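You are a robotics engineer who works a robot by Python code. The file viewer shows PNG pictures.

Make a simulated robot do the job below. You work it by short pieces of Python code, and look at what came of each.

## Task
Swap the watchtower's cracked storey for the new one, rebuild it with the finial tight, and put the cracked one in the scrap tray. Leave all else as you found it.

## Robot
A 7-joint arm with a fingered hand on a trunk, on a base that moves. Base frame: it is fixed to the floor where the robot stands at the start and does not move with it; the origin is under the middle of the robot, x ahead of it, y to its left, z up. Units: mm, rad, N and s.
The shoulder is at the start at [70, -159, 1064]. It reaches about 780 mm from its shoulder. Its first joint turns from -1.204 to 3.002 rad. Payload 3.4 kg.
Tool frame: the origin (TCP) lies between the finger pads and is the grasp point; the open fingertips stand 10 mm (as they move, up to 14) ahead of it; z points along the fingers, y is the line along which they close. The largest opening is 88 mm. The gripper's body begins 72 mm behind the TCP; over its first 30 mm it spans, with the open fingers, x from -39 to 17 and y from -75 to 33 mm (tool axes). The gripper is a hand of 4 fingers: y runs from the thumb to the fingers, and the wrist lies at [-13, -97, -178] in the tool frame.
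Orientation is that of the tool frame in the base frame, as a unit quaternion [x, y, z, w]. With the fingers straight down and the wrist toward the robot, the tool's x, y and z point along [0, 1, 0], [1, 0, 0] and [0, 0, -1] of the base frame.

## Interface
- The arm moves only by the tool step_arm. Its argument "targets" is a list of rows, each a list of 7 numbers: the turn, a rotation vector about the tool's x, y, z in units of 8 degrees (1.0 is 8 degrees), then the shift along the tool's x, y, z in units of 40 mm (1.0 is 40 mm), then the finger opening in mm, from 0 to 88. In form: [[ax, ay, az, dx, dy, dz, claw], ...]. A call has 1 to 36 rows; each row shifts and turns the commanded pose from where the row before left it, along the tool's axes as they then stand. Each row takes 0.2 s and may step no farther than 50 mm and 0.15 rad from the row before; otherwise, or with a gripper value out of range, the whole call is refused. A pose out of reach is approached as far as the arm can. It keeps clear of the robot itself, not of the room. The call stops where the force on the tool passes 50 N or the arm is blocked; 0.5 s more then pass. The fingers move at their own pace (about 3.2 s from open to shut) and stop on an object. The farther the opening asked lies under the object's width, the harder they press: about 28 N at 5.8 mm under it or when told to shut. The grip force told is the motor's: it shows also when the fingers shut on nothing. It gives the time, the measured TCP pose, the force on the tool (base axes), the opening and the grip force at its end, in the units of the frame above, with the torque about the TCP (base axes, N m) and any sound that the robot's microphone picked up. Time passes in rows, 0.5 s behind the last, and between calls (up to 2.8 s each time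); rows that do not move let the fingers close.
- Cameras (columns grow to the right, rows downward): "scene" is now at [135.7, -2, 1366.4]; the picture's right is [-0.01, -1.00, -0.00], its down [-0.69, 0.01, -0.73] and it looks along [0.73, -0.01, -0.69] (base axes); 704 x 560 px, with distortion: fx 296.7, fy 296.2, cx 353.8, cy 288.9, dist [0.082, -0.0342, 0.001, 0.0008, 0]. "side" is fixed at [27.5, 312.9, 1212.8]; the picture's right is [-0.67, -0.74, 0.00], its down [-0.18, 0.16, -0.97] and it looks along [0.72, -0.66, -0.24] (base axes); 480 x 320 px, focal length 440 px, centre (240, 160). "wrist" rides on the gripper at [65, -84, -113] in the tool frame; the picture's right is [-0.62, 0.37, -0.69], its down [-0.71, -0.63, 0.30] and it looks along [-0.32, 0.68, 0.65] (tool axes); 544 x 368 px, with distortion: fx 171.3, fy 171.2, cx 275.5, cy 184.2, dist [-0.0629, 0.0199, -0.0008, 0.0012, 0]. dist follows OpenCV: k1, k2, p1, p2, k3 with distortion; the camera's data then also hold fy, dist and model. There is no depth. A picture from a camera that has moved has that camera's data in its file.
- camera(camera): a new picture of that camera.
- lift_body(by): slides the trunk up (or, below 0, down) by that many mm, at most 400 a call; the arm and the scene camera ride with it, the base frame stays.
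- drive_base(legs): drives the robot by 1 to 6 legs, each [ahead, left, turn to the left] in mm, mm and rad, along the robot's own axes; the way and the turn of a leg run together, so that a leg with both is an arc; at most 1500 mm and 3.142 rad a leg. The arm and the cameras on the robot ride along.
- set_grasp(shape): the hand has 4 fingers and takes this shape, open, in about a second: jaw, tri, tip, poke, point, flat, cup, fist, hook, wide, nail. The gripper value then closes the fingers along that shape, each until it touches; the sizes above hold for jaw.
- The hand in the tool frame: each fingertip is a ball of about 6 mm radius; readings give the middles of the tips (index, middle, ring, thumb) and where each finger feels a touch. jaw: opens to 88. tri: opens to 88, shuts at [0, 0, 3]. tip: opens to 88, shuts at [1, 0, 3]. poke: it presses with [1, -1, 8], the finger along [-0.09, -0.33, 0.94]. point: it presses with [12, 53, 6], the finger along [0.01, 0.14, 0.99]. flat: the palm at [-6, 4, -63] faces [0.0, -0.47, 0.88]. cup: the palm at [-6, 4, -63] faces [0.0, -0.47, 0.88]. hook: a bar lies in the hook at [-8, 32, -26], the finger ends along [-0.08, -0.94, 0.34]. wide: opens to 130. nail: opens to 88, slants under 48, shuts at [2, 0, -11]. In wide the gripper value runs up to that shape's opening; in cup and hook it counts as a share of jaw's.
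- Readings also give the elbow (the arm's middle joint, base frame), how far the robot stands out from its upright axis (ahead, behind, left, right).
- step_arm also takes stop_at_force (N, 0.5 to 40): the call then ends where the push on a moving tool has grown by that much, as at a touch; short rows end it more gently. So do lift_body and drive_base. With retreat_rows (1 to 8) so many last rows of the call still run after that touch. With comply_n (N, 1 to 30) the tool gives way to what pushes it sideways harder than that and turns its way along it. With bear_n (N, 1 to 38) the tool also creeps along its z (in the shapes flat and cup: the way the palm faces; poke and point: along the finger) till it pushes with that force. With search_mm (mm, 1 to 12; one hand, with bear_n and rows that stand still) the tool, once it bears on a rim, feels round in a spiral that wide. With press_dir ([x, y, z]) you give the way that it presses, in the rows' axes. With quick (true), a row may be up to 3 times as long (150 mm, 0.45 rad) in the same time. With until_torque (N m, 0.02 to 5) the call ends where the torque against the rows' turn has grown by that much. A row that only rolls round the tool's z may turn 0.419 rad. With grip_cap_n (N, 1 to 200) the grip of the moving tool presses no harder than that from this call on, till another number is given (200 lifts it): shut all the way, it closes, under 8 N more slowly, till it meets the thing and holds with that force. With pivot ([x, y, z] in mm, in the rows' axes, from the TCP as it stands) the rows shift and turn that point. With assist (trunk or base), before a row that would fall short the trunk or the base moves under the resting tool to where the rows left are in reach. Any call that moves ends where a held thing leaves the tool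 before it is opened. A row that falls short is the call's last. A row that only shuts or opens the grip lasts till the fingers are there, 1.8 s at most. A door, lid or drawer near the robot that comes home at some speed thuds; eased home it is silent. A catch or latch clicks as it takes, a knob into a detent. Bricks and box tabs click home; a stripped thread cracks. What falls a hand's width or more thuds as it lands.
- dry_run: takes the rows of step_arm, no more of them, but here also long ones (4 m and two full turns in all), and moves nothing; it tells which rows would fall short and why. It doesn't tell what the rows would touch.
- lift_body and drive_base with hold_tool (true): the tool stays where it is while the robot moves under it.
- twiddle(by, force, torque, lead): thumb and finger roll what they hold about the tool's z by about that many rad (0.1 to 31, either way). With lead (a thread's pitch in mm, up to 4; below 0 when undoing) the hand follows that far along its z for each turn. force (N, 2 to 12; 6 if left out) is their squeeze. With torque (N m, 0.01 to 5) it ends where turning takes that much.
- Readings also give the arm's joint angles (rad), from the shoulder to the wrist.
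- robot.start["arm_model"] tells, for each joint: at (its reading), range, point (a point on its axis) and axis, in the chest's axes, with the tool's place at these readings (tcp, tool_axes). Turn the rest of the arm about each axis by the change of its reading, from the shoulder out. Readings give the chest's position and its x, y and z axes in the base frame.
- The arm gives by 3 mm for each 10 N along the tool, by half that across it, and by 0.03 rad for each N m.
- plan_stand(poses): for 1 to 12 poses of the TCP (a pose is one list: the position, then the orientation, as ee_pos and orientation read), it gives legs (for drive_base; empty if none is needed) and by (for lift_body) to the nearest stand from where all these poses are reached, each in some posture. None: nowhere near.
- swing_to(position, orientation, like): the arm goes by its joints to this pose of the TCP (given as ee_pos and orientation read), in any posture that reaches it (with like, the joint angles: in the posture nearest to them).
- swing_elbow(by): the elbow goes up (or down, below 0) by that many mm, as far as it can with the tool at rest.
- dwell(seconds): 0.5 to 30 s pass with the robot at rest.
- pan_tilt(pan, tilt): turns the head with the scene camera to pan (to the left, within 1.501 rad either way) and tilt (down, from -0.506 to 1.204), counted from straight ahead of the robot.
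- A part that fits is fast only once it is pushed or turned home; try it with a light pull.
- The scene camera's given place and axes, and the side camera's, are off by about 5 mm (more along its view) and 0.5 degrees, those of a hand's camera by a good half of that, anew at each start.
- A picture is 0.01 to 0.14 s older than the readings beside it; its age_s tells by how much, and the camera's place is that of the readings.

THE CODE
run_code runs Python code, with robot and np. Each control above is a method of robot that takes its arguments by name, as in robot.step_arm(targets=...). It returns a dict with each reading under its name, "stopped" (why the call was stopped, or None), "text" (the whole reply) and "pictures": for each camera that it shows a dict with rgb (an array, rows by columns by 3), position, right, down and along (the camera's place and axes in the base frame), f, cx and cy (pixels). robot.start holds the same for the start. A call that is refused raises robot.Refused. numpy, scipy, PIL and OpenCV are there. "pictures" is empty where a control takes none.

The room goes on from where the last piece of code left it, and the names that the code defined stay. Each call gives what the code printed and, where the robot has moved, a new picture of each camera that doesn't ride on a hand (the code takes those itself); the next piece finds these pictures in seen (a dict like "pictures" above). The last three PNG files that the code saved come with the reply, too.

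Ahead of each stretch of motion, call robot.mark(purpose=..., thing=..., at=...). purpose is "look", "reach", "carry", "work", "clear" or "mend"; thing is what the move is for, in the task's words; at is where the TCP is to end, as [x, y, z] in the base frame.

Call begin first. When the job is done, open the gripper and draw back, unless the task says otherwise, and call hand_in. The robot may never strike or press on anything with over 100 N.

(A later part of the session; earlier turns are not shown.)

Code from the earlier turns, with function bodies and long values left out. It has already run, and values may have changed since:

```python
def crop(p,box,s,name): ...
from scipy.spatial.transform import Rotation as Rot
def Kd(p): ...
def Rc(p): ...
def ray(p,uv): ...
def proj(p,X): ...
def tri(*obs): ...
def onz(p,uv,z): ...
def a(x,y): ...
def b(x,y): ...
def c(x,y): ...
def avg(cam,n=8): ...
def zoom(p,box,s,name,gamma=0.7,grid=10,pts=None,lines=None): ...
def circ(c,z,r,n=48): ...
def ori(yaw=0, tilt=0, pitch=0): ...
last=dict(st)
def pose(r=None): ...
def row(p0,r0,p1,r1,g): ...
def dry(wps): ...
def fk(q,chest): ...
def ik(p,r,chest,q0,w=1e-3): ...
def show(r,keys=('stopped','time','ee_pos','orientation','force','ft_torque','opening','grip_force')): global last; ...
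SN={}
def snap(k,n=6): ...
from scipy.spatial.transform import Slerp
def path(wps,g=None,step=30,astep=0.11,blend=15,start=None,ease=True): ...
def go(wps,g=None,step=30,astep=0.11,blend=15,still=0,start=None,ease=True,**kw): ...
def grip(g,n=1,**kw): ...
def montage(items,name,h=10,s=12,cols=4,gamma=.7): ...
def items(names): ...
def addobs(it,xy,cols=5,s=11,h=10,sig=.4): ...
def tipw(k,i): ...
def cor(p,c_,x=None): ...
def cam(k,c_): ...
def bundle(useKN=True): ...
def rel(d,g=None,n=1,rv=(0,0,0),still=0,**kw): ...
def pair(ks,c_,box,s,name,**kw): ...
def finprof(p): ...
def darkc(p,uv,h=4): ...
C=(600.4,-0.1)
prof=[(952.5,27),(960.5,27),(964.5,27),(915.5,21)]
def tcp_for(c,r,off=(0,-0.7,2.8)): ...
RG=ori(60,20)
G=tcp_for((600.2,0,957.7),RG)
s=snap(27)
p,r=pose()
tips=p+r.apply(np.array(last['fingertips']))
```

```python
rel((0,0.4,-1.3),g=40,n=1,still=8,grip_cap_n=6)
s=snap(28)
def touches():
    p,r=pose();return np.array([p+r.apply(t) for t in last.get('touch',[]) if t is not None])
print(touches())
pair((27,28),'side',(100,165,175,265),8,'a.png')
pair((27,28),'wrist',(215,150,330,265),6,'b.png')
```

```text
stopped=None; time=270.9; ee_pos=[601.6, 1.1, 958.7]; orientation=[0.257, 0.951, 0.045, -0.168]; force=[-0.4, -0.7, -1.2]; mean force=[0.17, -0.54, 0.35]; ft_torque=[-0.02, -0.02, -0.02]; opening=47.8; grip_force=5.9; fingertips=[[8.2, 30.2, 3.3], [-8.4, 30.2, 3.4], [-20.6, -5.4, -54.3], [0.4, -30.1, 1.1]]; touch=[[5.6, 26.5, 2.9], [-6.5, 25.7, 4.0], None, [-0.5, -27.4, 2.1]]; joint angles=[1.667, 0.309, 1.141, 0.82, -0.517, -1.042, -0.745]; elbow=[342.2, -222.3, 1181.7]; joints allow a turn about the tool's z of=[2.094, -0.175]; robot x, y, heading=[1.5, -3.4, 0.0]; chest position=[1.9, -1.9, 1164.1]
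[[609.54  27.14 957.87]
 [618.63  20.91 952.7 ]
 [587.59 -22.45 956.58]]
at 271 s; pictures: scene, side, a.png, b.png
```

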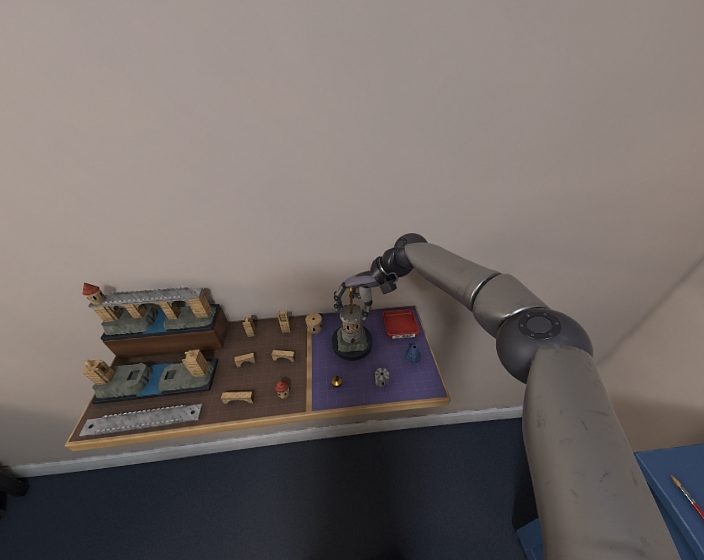

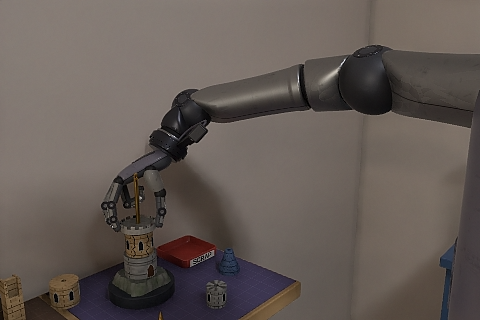

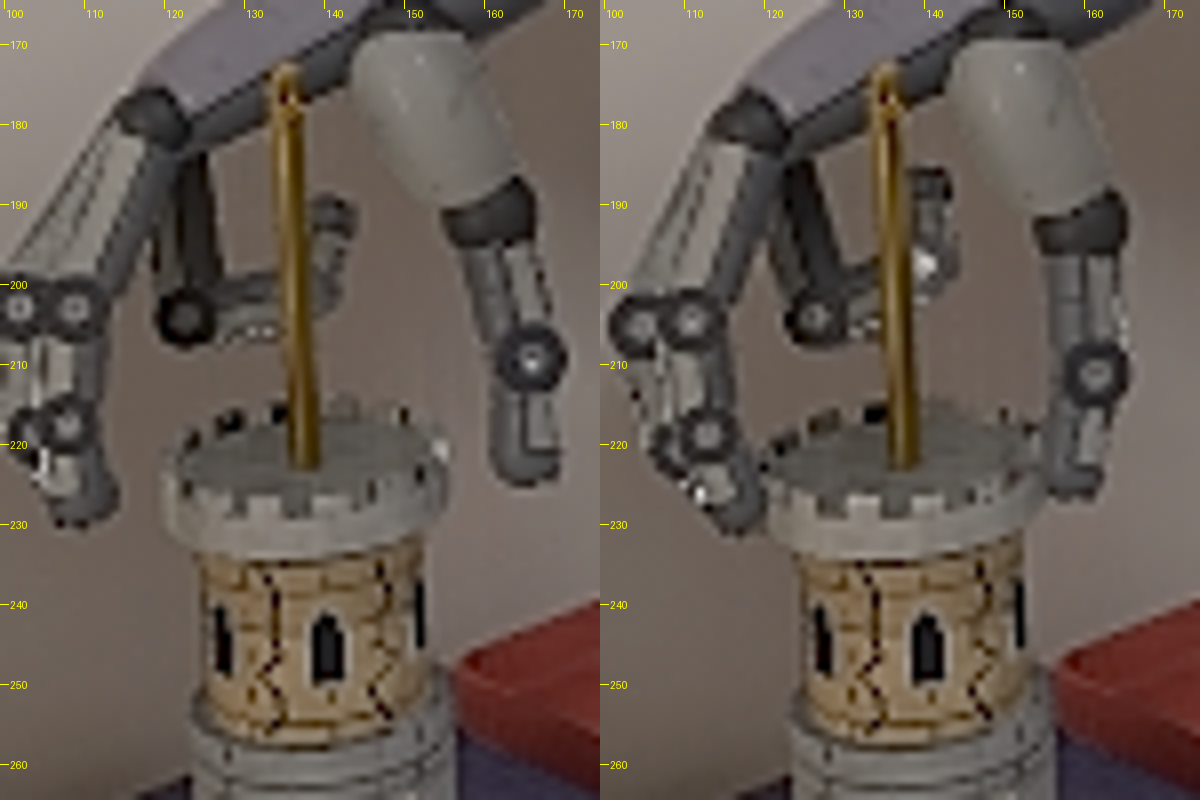

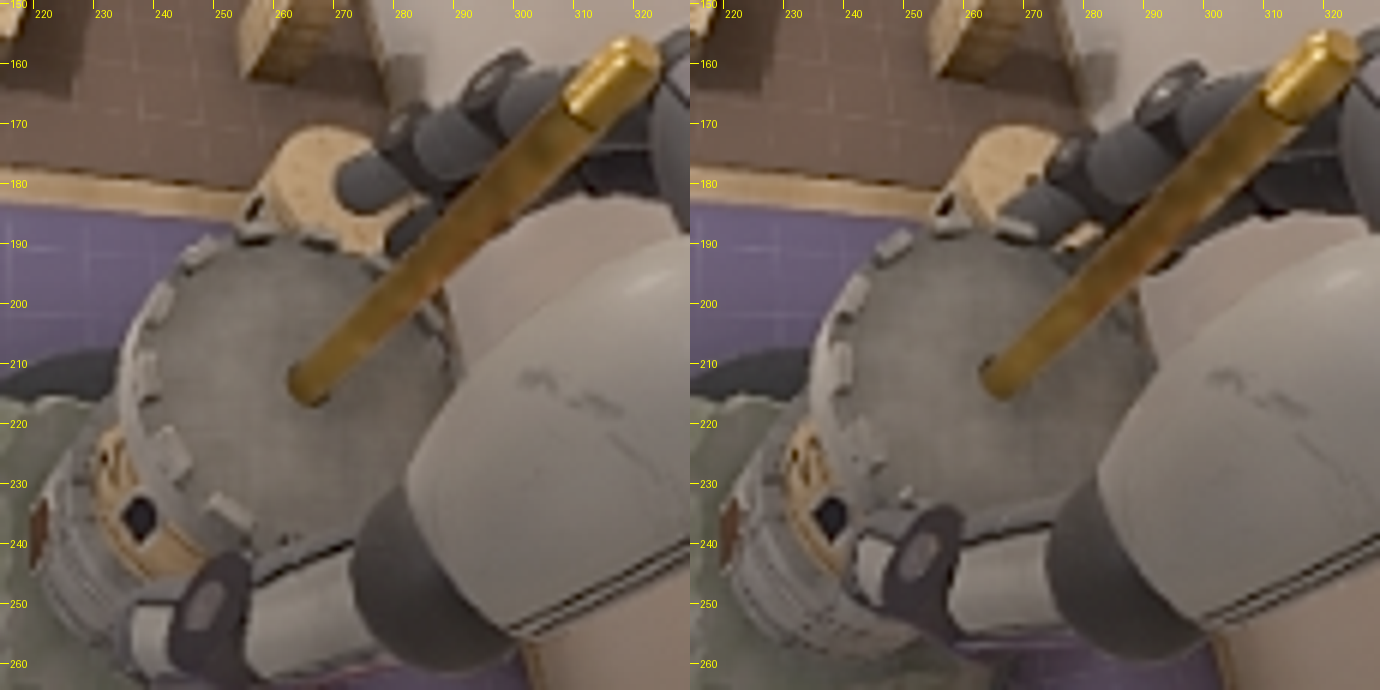

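```python
robot.mark(purpose='carry',thing='watchtower gallery',at=[496,-66,882])
rel((0,-0.5,48),n=8,stop_at_force=5)
s=snap(29)
if last['stopped'] is None and np.hypot(*last['force'][:2])<3 and all(last['touch'][i] is not None for i in(0,1,3)):
    p,r=pose()
    rel((601.4-p[0],0.5-p[1],1064-p[2]),n=9,stop_at_force=5)
s=snap(30)
pair((29,30),'side',(100,130,175,265),7,'a.png')
pair((29,30),'wrist',(200,170,310,280),6,'b.png')
```

```text
stopped=None; time=273.3; ee_pos=[601.0, 0.6, 1007.0]; orientation=[0.257, 0.951, 0.045, -0.168]; force=[-0.3, -0.1, 0.8]; ft_torque=[-0.01, -0.04, -0.03]; opening=47.9; grip_force=6.1; fingertips=[[8.2, 30.2, 3.3], [-8.8, 30.9, 3.2], [-20.7, -4.0, -56.3], [0.4, -30.1, 1.1]]; touch=[[6.2, 25.1, 2.1], [-5.6, 27.6, 4.4], None, [0.1, -26.3, 2.2]]; joint angles=[1.744, 0.325, 1.176, 0.836, -0.543, -1.108, -0.679]; elbow=[340.0, -224.8, 1198.9]; joints allow a turn about the tool's z of=[2.094, -0.349]; robot x, y, heading=[1.5, -3.4, 0.0]; chest position=[2.0, -1.7, 1163.9]
stopped=None; time=276.0; ee_pos=[602.0, -0.7, 1062.7]; orientation=[0.257, 0.951, 0.045, -0.168]; force=[-0.3, 0.2, -0.3]; ft_torque=[-0.01, 0.0, 0.01]; opening=47.9; grip_force=6.2; fingertips=[[8.2, 30.2, 3.3], [-8.8, 30.9, 3.2], [-20.7, -4.0, -56.3], [0.4, -30.1, 1.1]]; touch=[[6.1, 26.2, 2.5], [-5.7, 27.6, 3.8], None, [-0.3, -25.3, 2.1]]; joint angles=[1.838, 0.305, 1.176, 0.791, -0.517, -1.206, -0.634]; elbow=[339.4, -218.5, 1225.2]; joints allow a turn about the tool's z of=[1.92, -0.175]; robot x, y, heading=[1.5, -3.4, 0.0]; chest position=[2.1, -1.7, 1163.9]
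at 276 s; pictures: scene, side, a.png, b.png
```

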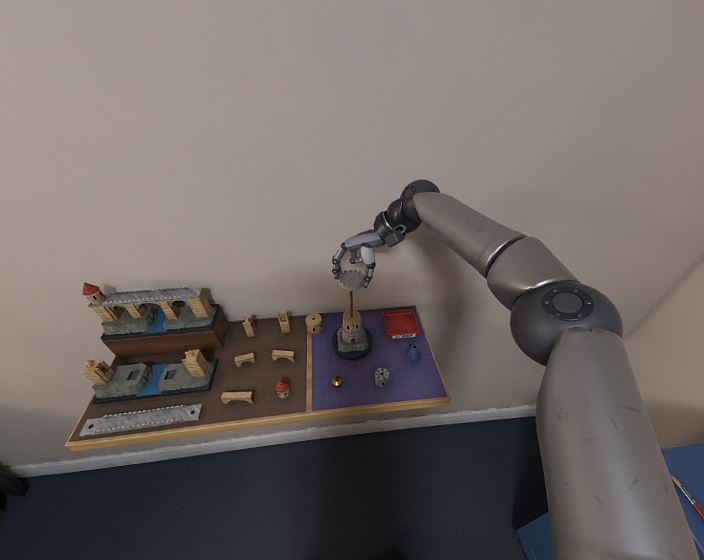

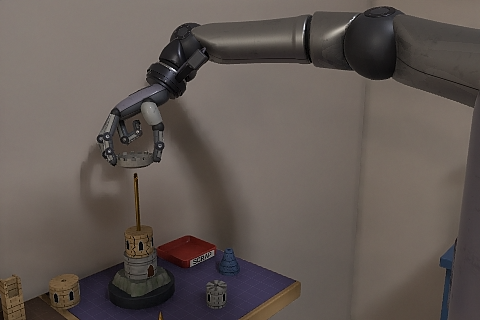

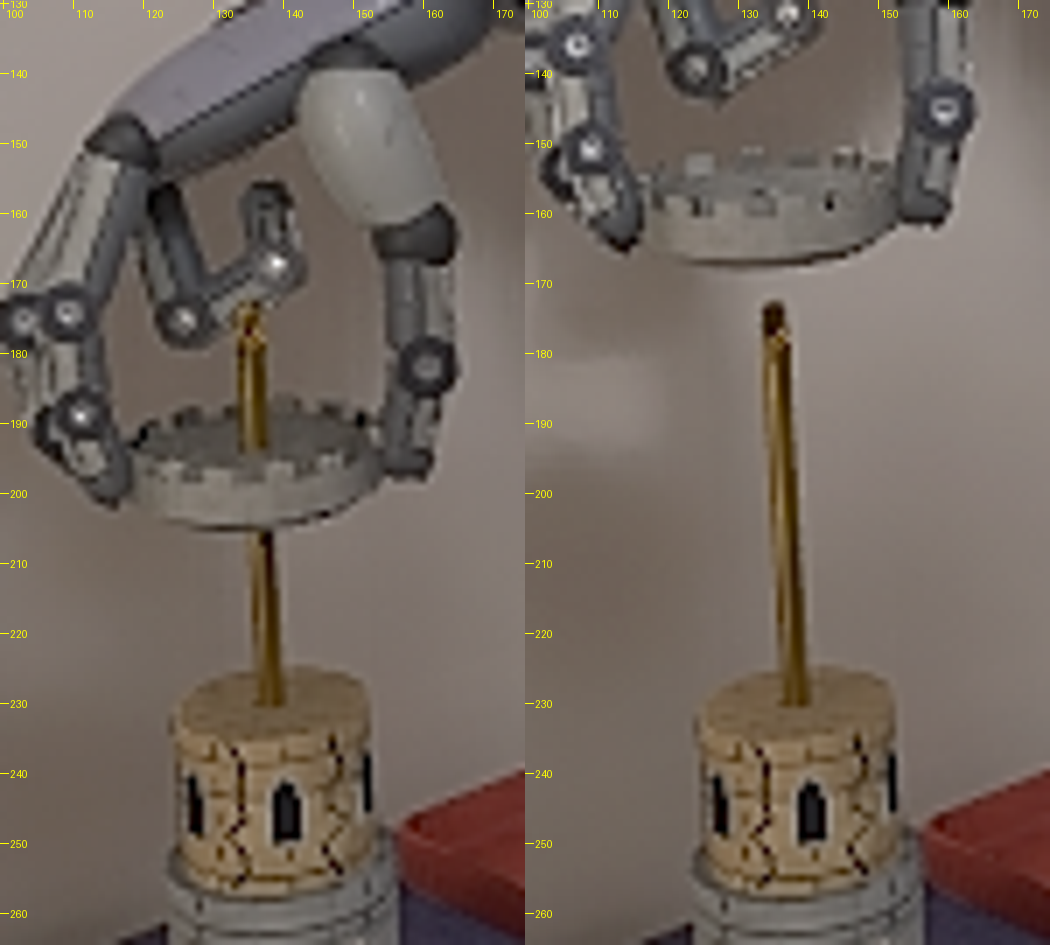

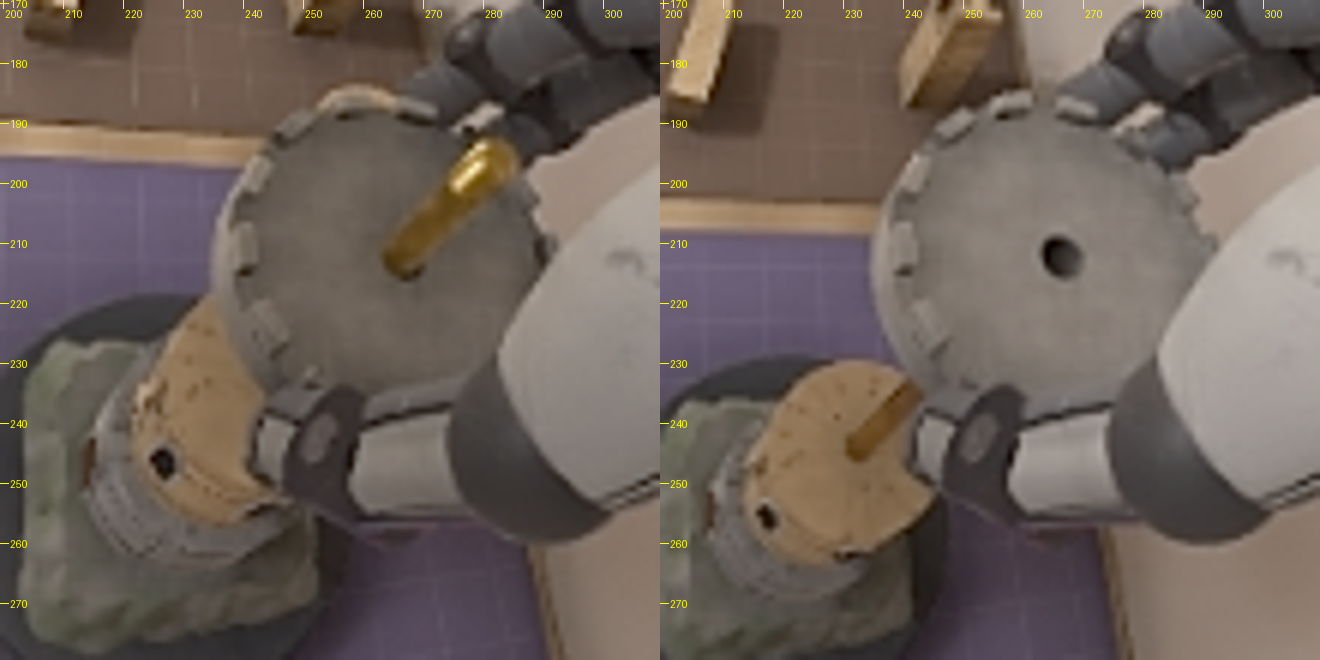

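```python
go([((550,-32,1066),RG),((496.2,-65.2,1010),RG),((496.2,-65.2,895),RG)],blend=18)
p,r=pose()
rel((496.2-p[0],-65.2-p[1],877-p[2]),n=7,stop_at_force=2)
s=snap(31)
zoom(s['side'],(175,240,260,320),10,'a.png')
pair((30,31),'wrist',(200,170,310,280),6,'b.png')
```

```text
stopped=None; time=278.8; ee_pos=[495.0, -65.6, 897.0]; orientation=[0.257, 0.951, 0.045, -0.168]; force=[0.7, 0.4, -0.6]; ft_torque=[0.01, -0.01, 0.01]; opening=47.9; grip_force=5.6; fingertips=[[8.2, 30.2, 3.3], [-8.8, 30.9, 3.2], [-20.7, -4.0, -56.3], [0.4, -30.1, 1.1]]; touch=[[5.9, 26.2, 3.5], [-5.8, 26.8, 4.4], None, [-0.1, -25.9, 2.2]]; joint angles=[1.721, 0.764, 1.014, 1.534, -0.668, -0.717, -0.703]; elbow=[287.8, -334.6, 1181.3]; joints allow a turn about the tool's z of=[1.92, -1.396]; robot x, y, heading=[1.5, -3.4, 0.0]; chest position=[1.7, -2.1, 1164.4]
stopped=stopped in row 7: the force on the tool changed by as much as was asked; the commanded pose now lies on the row's line, as far along as the tool got; time=280.7; ee_pos=[497.5, -64.9, 882.8]; orientation=[0.257, 0.951, 0.045, -0.167]; force=[0.4, 0.0, 0.5]; ft_torque=[0.02, -0.01, -0.02]; opening=47.7; grip_force=5.9; fingertips=[[8.2, 30.2, 3.3], [-8.8, 30.9, 3.2], [-20.7, -4.0, -56.3], [0.4, -30.1, 1.1]]; touch=[[6.2, 25.8, 4.0], [-5.8, 26.7, 3.7], None, [0.1, -25.5, 2.4]]; joint angles=[1.682, 0.757, 1.033, 1.513, -0.679, -0.712, -0.716]; elbow=[293.6, -332.5, 1169.9]; joints allow a turn about the tool's z of=[1.745, -1.396]; robot x, y, heading=[1.5, -3.4, 0.0]; chest position=[0.3, -0.9, 1162.3]; stopped in row 7=the force on the tool changed by as much as was asked; the commanded pose now lies on the row's line, as far along as the tool got
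at 281 s; pictures: scene, side, a.png, b.png
```

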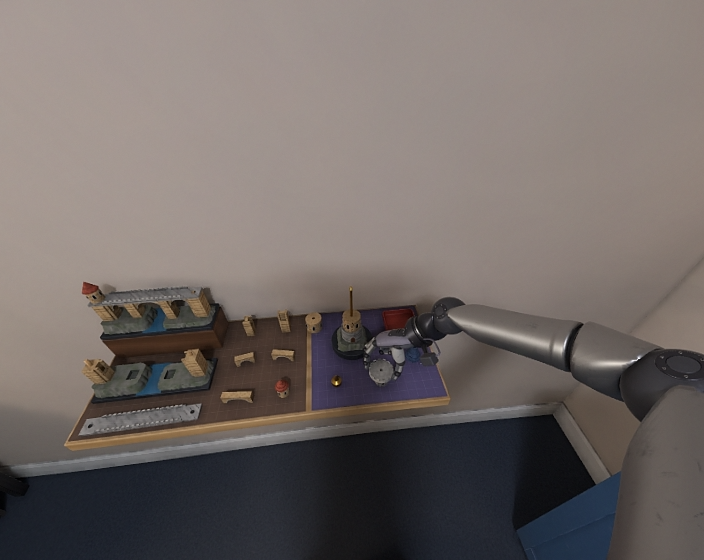

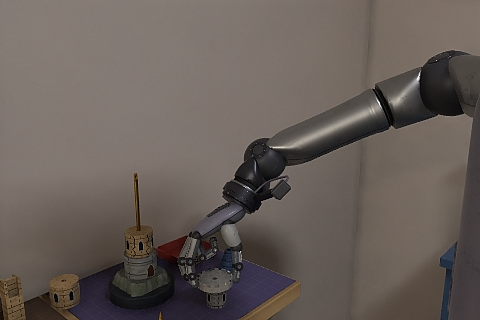

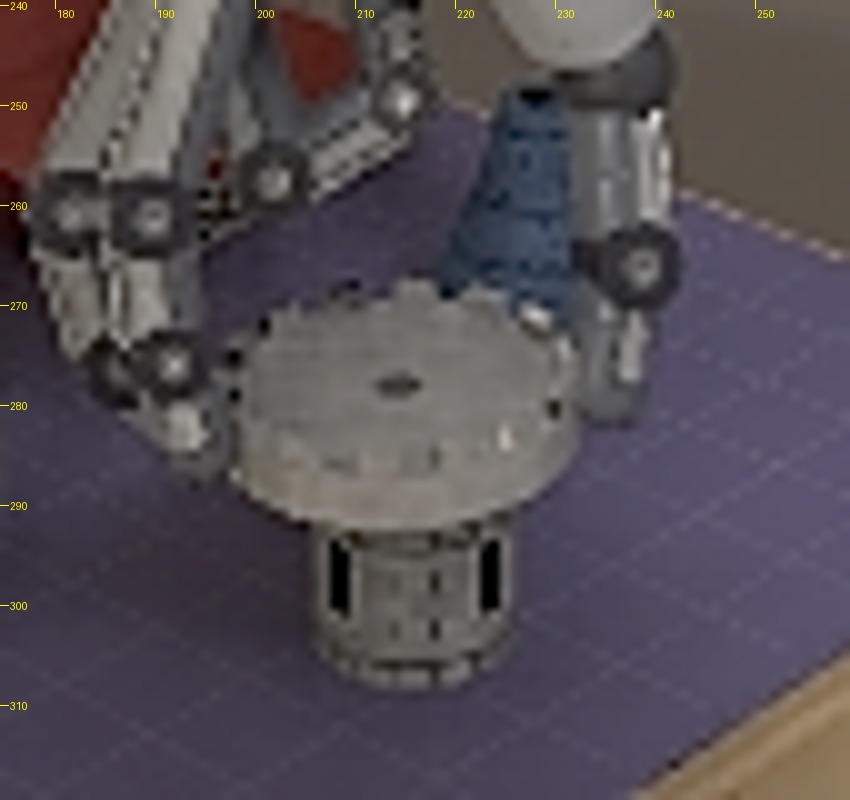

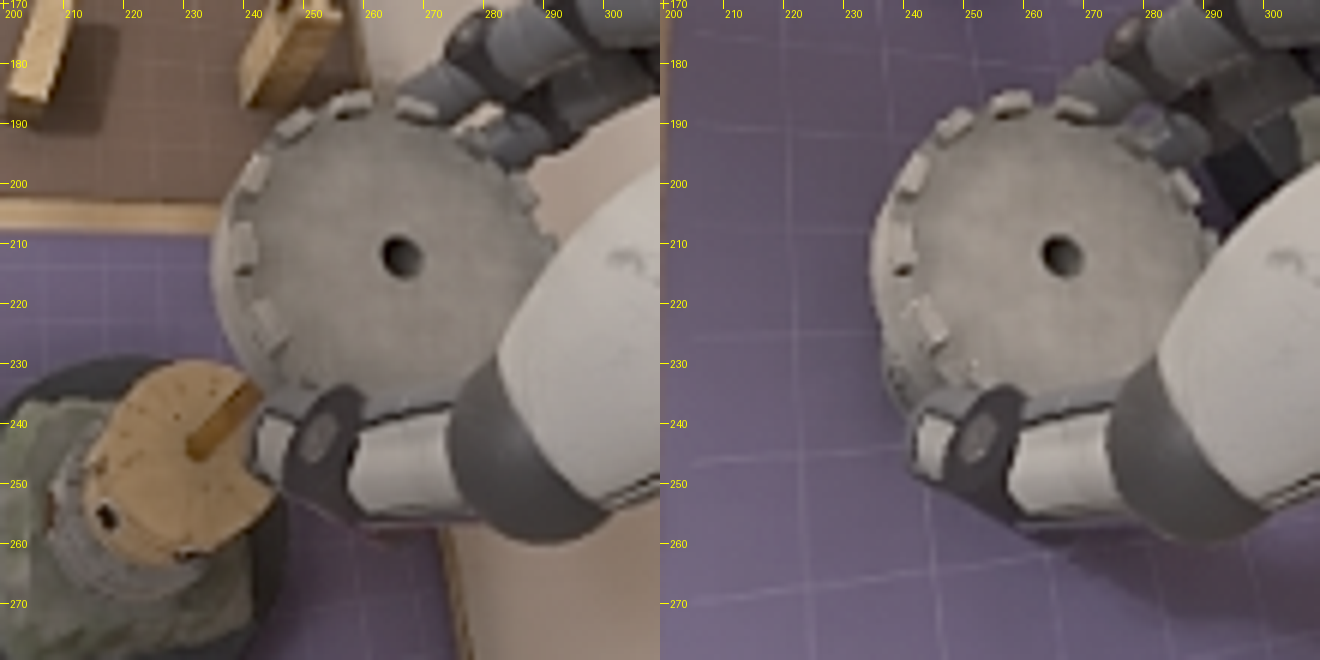

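```python
GAL=pose()
robot.mark(purpose='clear',thing='watchtower gallery',at=[497,-65,930])
grip(68)
s=snap(32)
GS=tcp_for((600.4,0.2,936.5),RG);print(GS)
robot.mark(purpose='reach',thing='cracked storey',at=[float(x) for x in GS])
go([((497.5,-64.9,930),RG),((520,-50,1062),RG),((GS[0],GS[1],1062),RG),((GS[0],GS[1],975),RG)],g=68,blend=14,step=28)
s=snap(33)
go([(GS,RG)],g=58,step=8,stop_at_force=3)
s=snap(34)
p,r=pose();tips=p+r.apply(np.array(last['fingertips']));print(tips)
zoom(s['side'],(90,150,250,315),6,'a.png',pts=proj(cam(34,'side'),tips))
zoom(s['wrist'],(200,100,380,280),6,'b.png',lines=[proj(cam(34,'wrist'),circ(C,z,r)) for z,r in[(1040,2.5),(948.7,21)]])
```

```text
stopped=None; time=281.9; ee_pos=[497.5, -64.9, 882.8]; orientation=[0.257, 0.951, 0.045, -0.168]; force=[-0.2, -0.1, 0.0]; mean force=[-0.05, -0.04, 0.03]; ft_torque=[-0.02, -0.02, 0.0]; opening=68.5; grip_force=0.0; fingertips=[[8.0, 39.5, 3.9], [-7.7, 39.7, 3.1], [-21.0, -6.4, -48.0], [0.5, -40.9, 2.0]]; joint angles=[1.682, 0.757, 1.033, 1.513, -0.679, -0.712, -0.716]; elbow=[293.6, -332.5, 1169.9]; joints allow a turn about the tool's z of=[1.745, -1.396]; robot x, y, heading=[1.5, -3.4, 0.0]; chest position=[0.4, -0.8, 1162.3]
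[601.58   0.33 939.13]
stopped=None; time=285.4; ee_pos=[601.2, 0.4, 978.2]; orientation=[0.252, 0.952, 0.045, -0.17]; force=[0.5, -0.4, 0.6]; ft_torque=[0.0, -0.03, -0.04]; opening=68.3; grip_force=0.0; fingertips=[[8.0, 39.5, 3.9], [-7.7, 39.7, 3.1], [-21.7, -5.3, -47.3], [0.5, -40.9, 2.0]]; joint angles=[1.707, 0.309, 1.133, 0.817, -0.499, -1.079, -0.738]; elbow=[341.7, -220.8, 1186.6]; joints allow a turn about the tool's z of=[2.094, -0.175]; robot x, y, heading=[1.5, -3.4, 0.0]; chest position=[0.5, -1.1, 1161.4]
stopped=None; time=287.6; ee_pos=[601.8, 0.6, 936.8]; orientation=[0.255, 0.951, 0.047, -0.166]; force=[0.0, -0.2, -1.4]; ft_torque=[0.0, 0.01, -0.03]; opening=57.8; grip_force=0.0; fingertips=[[6.8, 34.9, 4.4], [-6.2, 35.1, 3.6], [-20.1, -5.4, -46.2], [0.0, -34.8, 2.1]]; joint angles=[1.635, 0.304, 1.122, 0.812, -0.496, -1.012, -0.787]; elbow=[344.9, -217.1, 1168.0]; joints allow a turn about the tool's z of=[2.094, -0.175]; robot x, y, heading=[1.5, -3.4, 0.0]; chest position=[0.4, -1.1, 1161.4]
[[612.46  34.76 935.14]
 [623.39  28.69 931.47]
 [628.96 -21.56 973.39]
 [583.75 -29.15 934.66]]
at 288 s; pictures: scene, side, a.png, b.png
```

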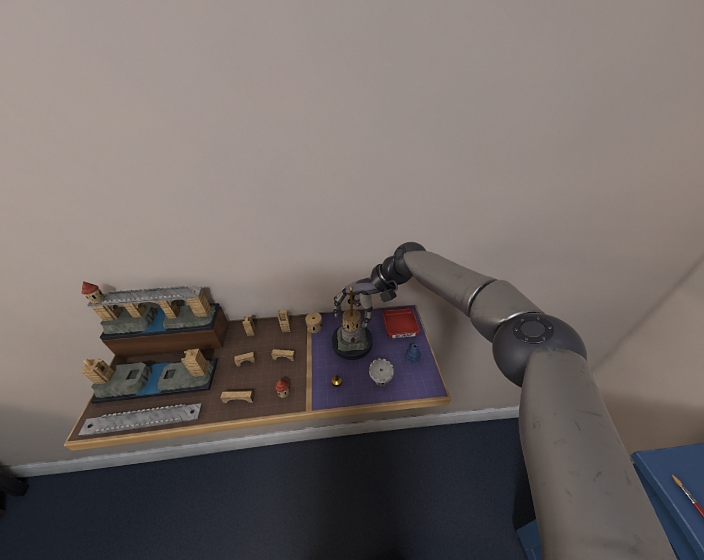

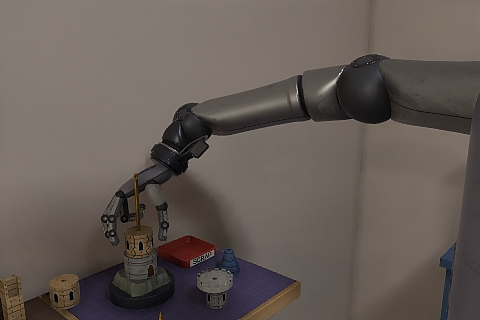

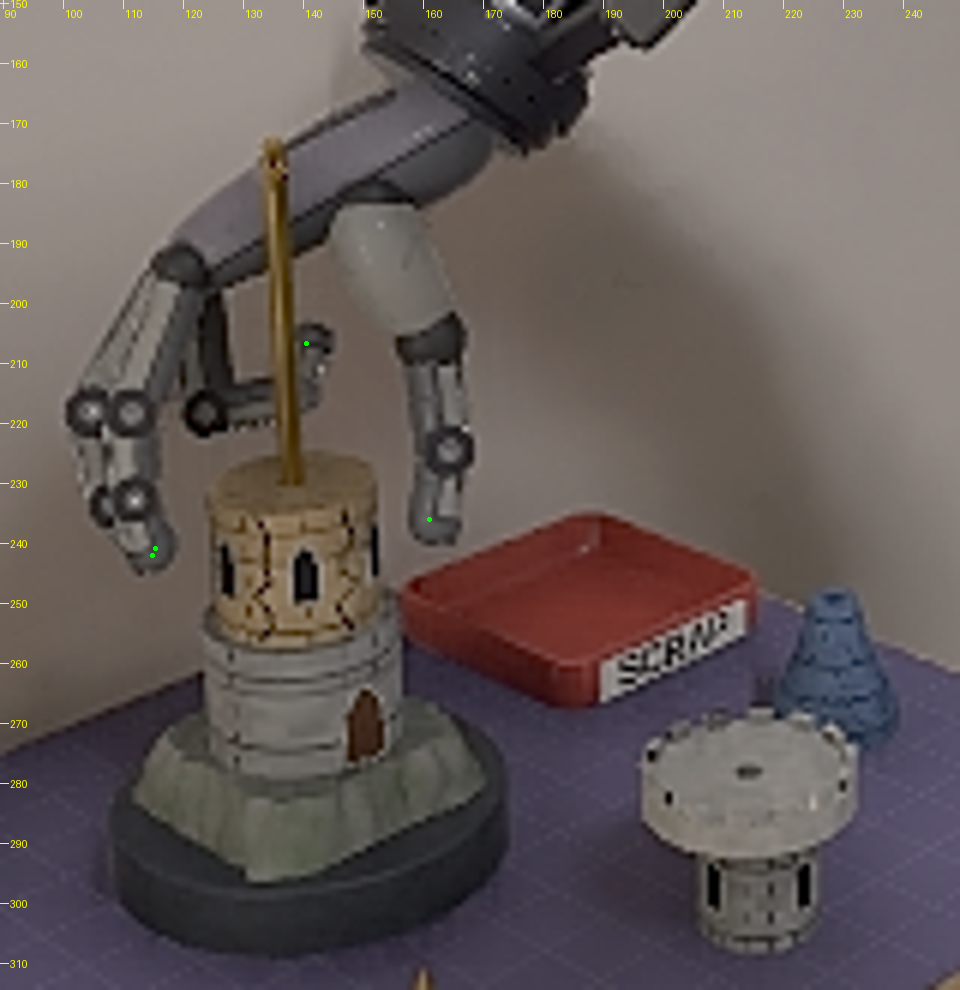

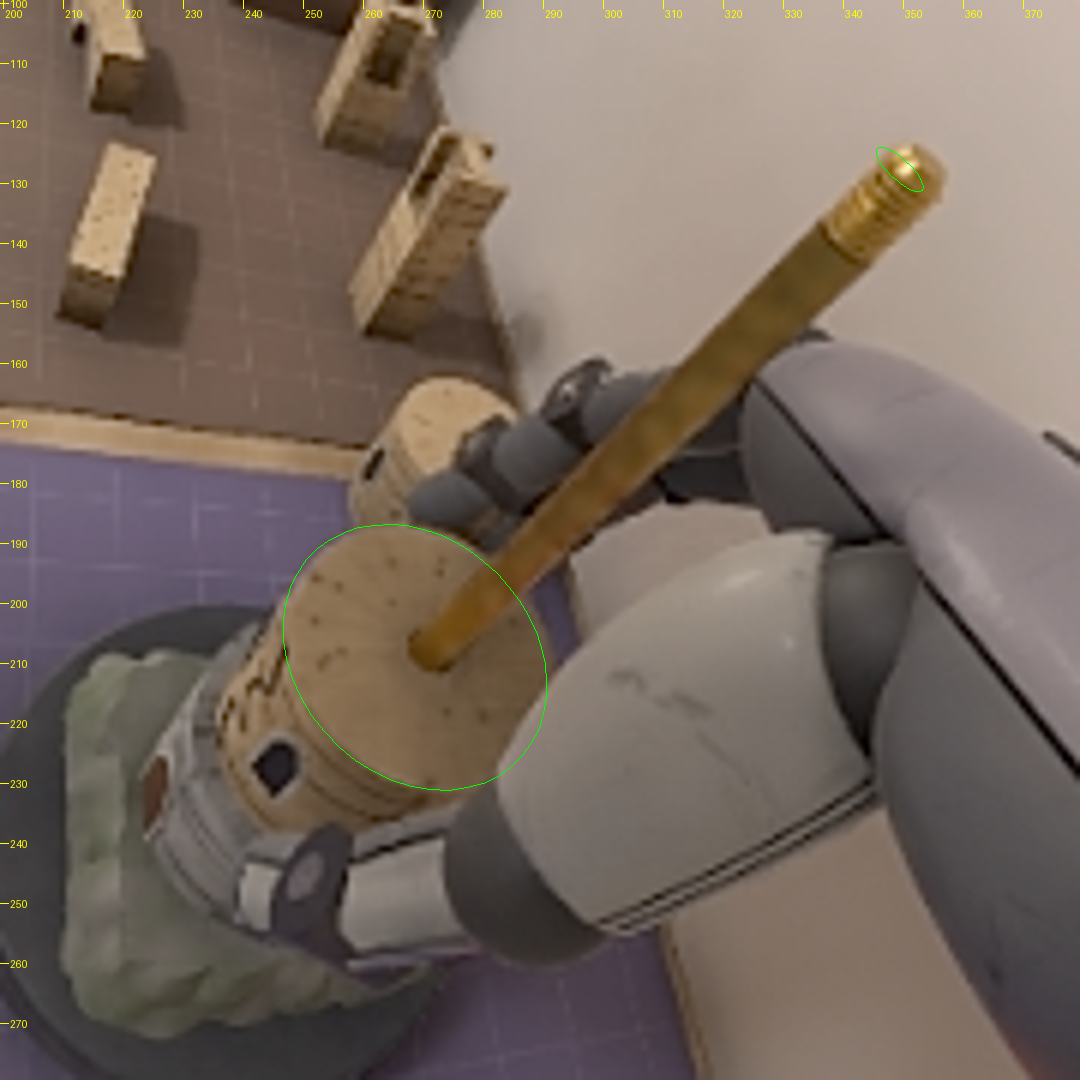

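```python
rel((0,0,1.8),g=28,n=1,still=8,grip_cap_n=6)
s=snap(35);print(touches())
robot.mark(purpose='carry',thing='cracked storey',at=[659,-130,871])
def ok(): return last['stopped'] is None and np.hypot(*last['force'][:2])<3 and all(last['touch'][i] is not None for i in(0,1,3))
assert ok()
rel((0,0,65),n=11,stop_at_force=5);snap(36)
if ok():
    p,r=pose();rel((601.5-p[0],0.4-p[1],1080-p[2]),n=12,stop_at_force=5)
snap(37)
pair((36,37),'side',(100,120,175,275),6,'a.png')
pair((35,36,37),'wrist',(200,170,310,280),4,'b.png')
print([onz(cam(0,'scene'),uv,859) for uv in (a(632,358),a(815,343),a(872,485),a(668,500))])
print([onz(cam(0,'scene'),uv,842) for uv in ((244,291),(322,286.5),(420,279))])
```

```text
stopped=None; time=289.6; ee_pos=[600.4, 1.4, 938.9]; orientation=[0.257, 0.951, 0.046, -0.166]; force=[-0.7, -0.8, -0.5]; mean force=[-0.01, -0.24, 0.05]; ft_torque=[-0.03, 0.03, -0.01]; opening=36.1; grip_force=6.5; fingertips=[[7.6, 24.3, 3.2], [-6.5, 23.3, 2.8], [-20.9, -5.5, -54.7], [-0.4, -25.0, 3.0]]; touch=[[4.7, 20.8, 2.8], [-6.9, 20.4, 4.0], None, [-0.5, -20.0, 3.4]]; joint angles=[1.641, 0.304, 1.121, 0.813, -0.496, -1.014, -0.784]; elbow=[344.5, -219.3, 1169.4]; joints allow a turn about the tool's z of=[2.094, -0.175]; robot x, y, heading=[1.5, -3.4, 0.0]; chest position=[0.5, -1.3, 1161.4]
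[[606.25  22.07 937.91]
 [615.12  16.44 932.84]
 [589.73 -15.52 935.49]]
stopped=None; time=292.9; ee_pos=[602.3, 1.1, 1003.1]; orientation=[0.257, 0.951, 0.046, -0.166]; force=[0.2, -1.1, -1.3]; ft_torque=[0.02, -0.01, 0.01]; opening=36.7; grip_force=5.6; fingertips=[[7.6, 24.2, 2.4], [-6.5, 23.3, 2.8], [-20.6, -4.3, -55.2], [0.2, -25.6, 2.1]]; touch=[[5.7, 19.6, 1.5], [-6.2, 21.0, 4.5], None, [-0.3, -20.7, 1.7]]; joint angles=[1.749, 0.332, 1.162, 0.857, -0.532, -1.089, -0.684]; elbow=[343.6, -223.8, 1198.0]; joints allow a turn about the tool's z of=[2.094, -0.175]; robot x, y, heading=[1.5, -3.4, 0.0]; chest position=[2.4, -1.1, 1161.1]
stopped=None; time=296.4; ee_pos=[599.1, -0.1, 1080.1]; orientation=[0.257, 0.951, 0.046, -0.166]; force=[0.6, 0.3, -0.3]; ft_torque=[-0.02, -0.03, -0.03]; opening=36.5; grip_force=6.6; fingertips=[[7.6, 24.2, 2.4], [-6.5, 23.3, 2.8], [-20.6, -4.3, -55.2], [0.2, -25.6, 2.1]]; touch=[[6.0, 20.3, 2.5], [-6.1, 21.6, 4.6], None, [1.1, -19.8, 2.6]]; joint angles=[1.88, 0.307, 1.164, 0.801, -0.496, -1.216, -0.62]; elbow=[336.6, -216.6, 1234.9]; joints allow a turn about the tool's z of=[1.92, -0.175]; robot x, y, heading=[1.5, -3.4, 0.0]; chest position=[2.2, -1.0, 1161.1]
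[array([697.41, -85.99, 859.  ]), array([ 705.8 , -165.12,  859.  ]), array([ 621.37, -173.7 ,  859.  ]), array([614.19, -92.77, 859.  ])]
[array([695.45, 275.38, 842.  ]), array([709.49,  76.97, 842.  ]), array([ 735.36, -184.71,  842.  ])]
at 296 s; pictures: scene, side, a.png, b.png
```

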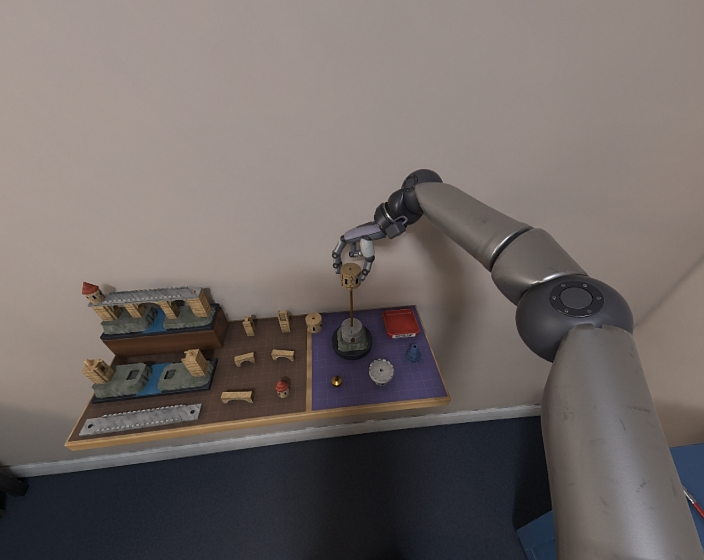

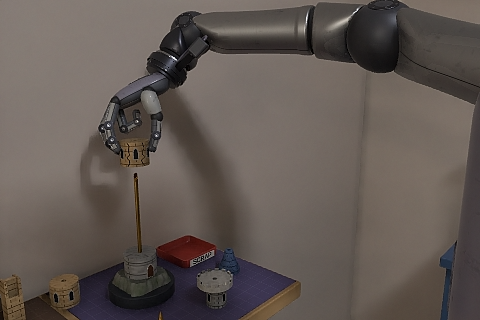

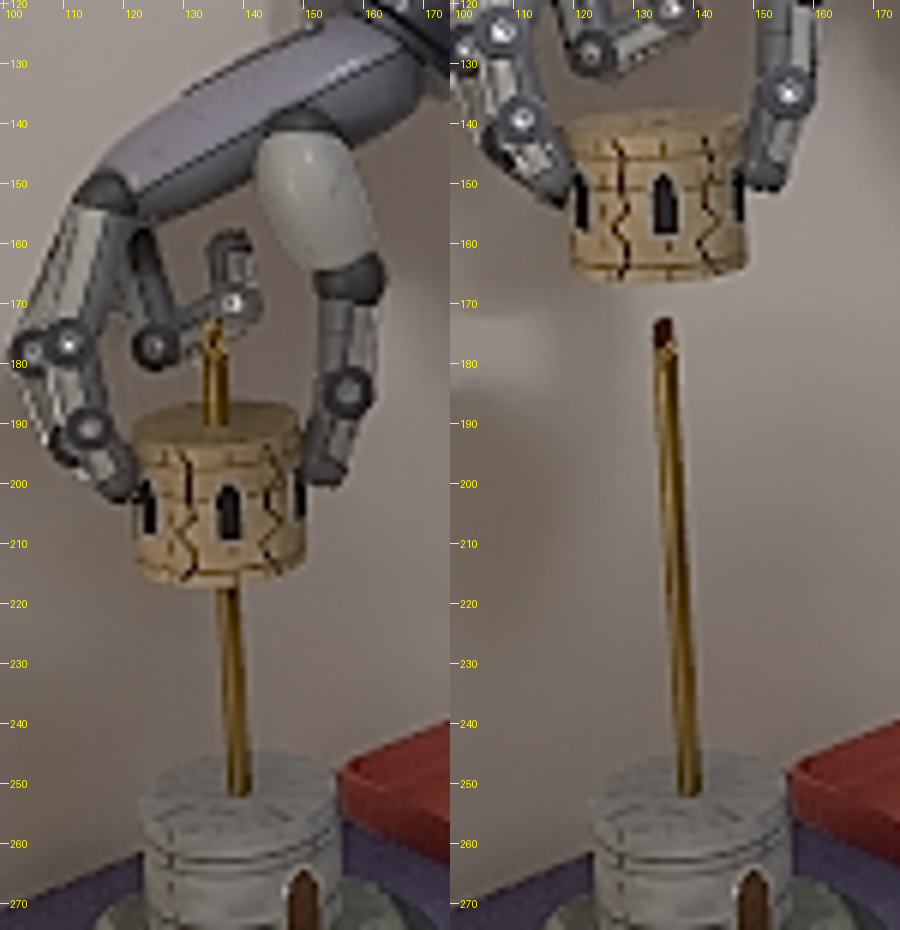

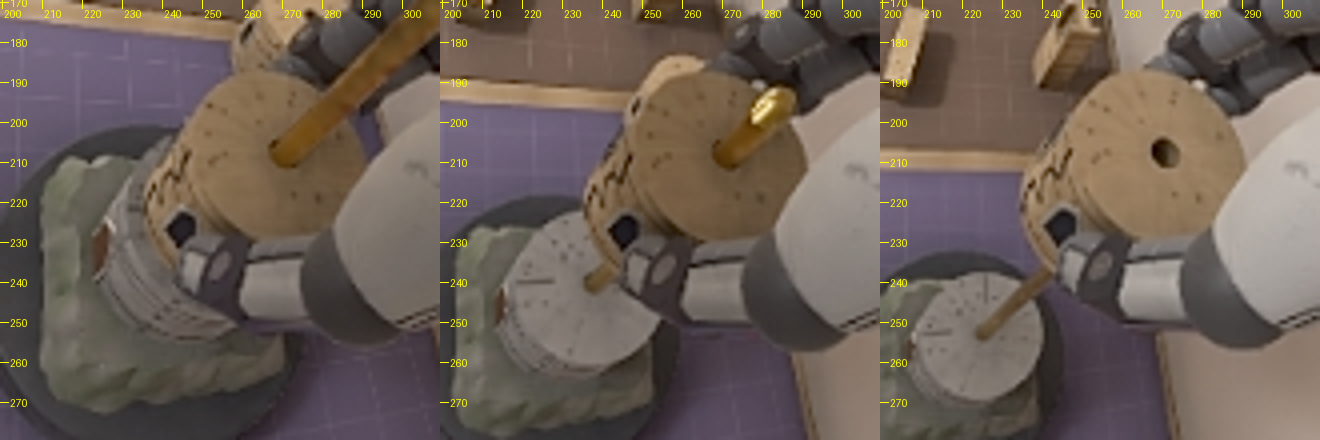

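```python
def spheres(g):
    y=g/2+6
    S=[(7,y,2,7),(7,y+6,-12,8),(8,y+8,-32,8),(8,28,-65,11),(-8,y,2,7),(-8,y+10,-12,8),(-8,y+16,-35,8),(-8,32,-68,11),(-22,20,-30,8),(-22,-3,-30,8),(0,-y,2,8),(0,-y-6,-15,10),(2,-40,-42,11),(5,-30,-65,15)]
    for t in np.linspace(0,1,4):
        for x in(-25,3): S.append((x,20-70*t,-75-38*t,14))
    S+=[(-13,-62,-130,42),(-13,-97,-178,42),(70,-92,-121,26),(40,-85,-135,20)]
    return np.array(S,float)
nW=np.array([0.995,0.0984]);dW=nW@[708,77]
OB=dict(rod=((600.4,0),3,1042),base=((600.4,0),50,880),drum=((600.4,0),25,914),pier=((645,176),20,910),roof=((560,-147),19,885),gal=((496,-65),28,890),fin=((489,36),12,874))
def clear(wps,g,start=None,skip=()):
    p0,r0=start or pose();S=spheres(g);out={}
    for j,(p1,r1) in enumerate(wps):
        sl=Slerp([0,1],Rot.concatenate([r0,r1]))
        for t in np.linspace(0,1,20):
            X=p0+(np.array(p1)-p0)*t+sl(t).apply(S[:,:3])
            d={'wall':(dW-X[:,:2]@nW-S[:,3]).min()}
            for k,(c_,rad,top) in OB.items():
                if k in skip: continue
                d[k]=(np.hypot(np.maximum(np.linalg.norm(X[:,:2]-c_,axis=1)-rad,0),np.maximum(X[:,2]-top,0))-S[:,3]).min()
            for k,v in d.items():
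                if k not in out or v<out[k][0]: out[k]=(round(float(v),1),j)
        p0,r0=np.array(p1,float),r1
    return out
RT=ori(-10,20);RN=ori(-55,20)
W1=[((625,-90,1080),ori(35,20)),((655,-130,960),RT),((657,-130,872),RT)]
W2=[((655,-130,930),RT),((635,-90,1066),ori(-20,20)),((635,85,1066),ori(-45,20)),((655,101,940),RN),((656,101,868),RN)]
W3=[((655,101,930),RN),((635,95,1085),ori(-40,20)),((601,0,1090),ori(20,20)),((601,0,1080),RG)]
print(clear(W1,52));print(clear(W2,58,start=(np.array(W1[-1][0],float),RT)));print(clear(W3,42,start=(np.array(W2[-1][0],float),RN)))
print(dry(W1+W2+W3)['text'])
```

```text
{'wall': (22.2, 2), 'rod': (34.7, 0), 'base': (68.3, 2), 'drum': (92.4, 2), 'pier': (205.9, 0), 'roof': (32.6, 2), 'gal': (100.0, 2), 'fin': (167.6, 2)}
{'wall': (18.9, 4), 'rod': (14.2, 2), 'base': (22.1, 4), 'drum': (26.7, 4), 'pier': (17.4, 4), 'roof': (29.9, 0), 'gal': (97.1, 0), 'fin': (112.7, 4)}
{'wall': (22.8, 0), 'rod': (34.9, 3), 'base': (22.1, 0), 'drum': (26.7, 0), 'pier': (22.3, 0), 'roof': (186.3, 0), 'gal': (142.0, 0), 'fin': (112.7, 0)}
every row is in reach
fingertips at the last pose, as now bent (base frame): [[606.0, 25.0, 1080.0], [619.0, 18.0, 1075.0], [633.0, -23.0, 1125.0], [589.0, -22.0, 1078.0]]
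at 296 s; pictures: scene, side
```

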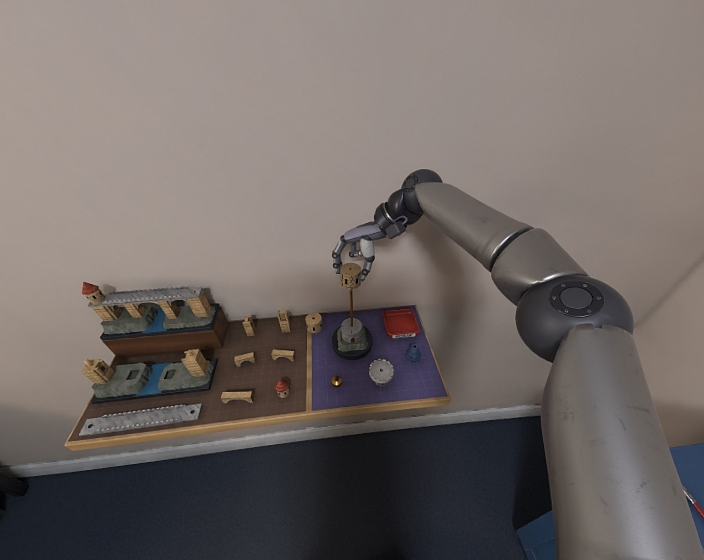

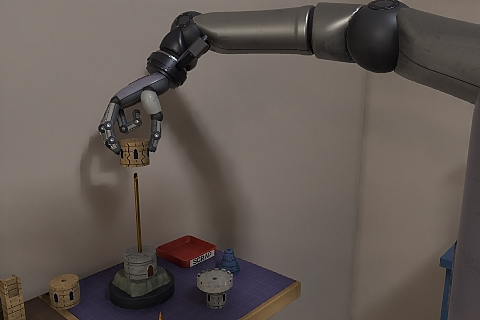

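```python
go([((625,-90,1082),ori(35,20)),((656,-130,960),RT),((658,-130,894),RT)],blend=18)
s=snap(38)
zoom(s['side'],(140,190,260,300),8,'a.png')
zoom(s['wrist'],(190,160,340,300),7,'b.png',lines=[proj(cam(38,'wrist'),circ(pose()[0],845,21))])
```

```text
stopped=None; time=299.9; ee_pos=[660.0, -129.7, 894.5]; orientation=[0.754, 0.634, 0.132, -0.112]; force=[0.5, 0.6, -0.5]; ft_torque=[0.01, 0.0, 0.0]; opening=35.3; grip_force=6.2; fingertips=[[7.3, 25.6, 3.1], [-6.9, 24.3, 3.5], [-20.6, -4.3, -55.2], [-0.2, -23.3, 4.1]]; touch=[[6.6, 20.7, 2.8], [-5.7, 21.1, 4.0], None, [0.4, -19.5, 3.2]]; joint angles=[1.986, 0.284, 0.295, 1.288, -0.731, -0.073, 0.731]; elbow=[327.1, -228.3, 1246.7]; joints allow a turn about the tool's z of=[1.396, -1.222]; robot x, y, heading=[1.5, -3.4, 0.0]; chest position=[2.4, -1.2, 1160.7]
at 300 s; pictures: scene, side, a.png, b.png
```

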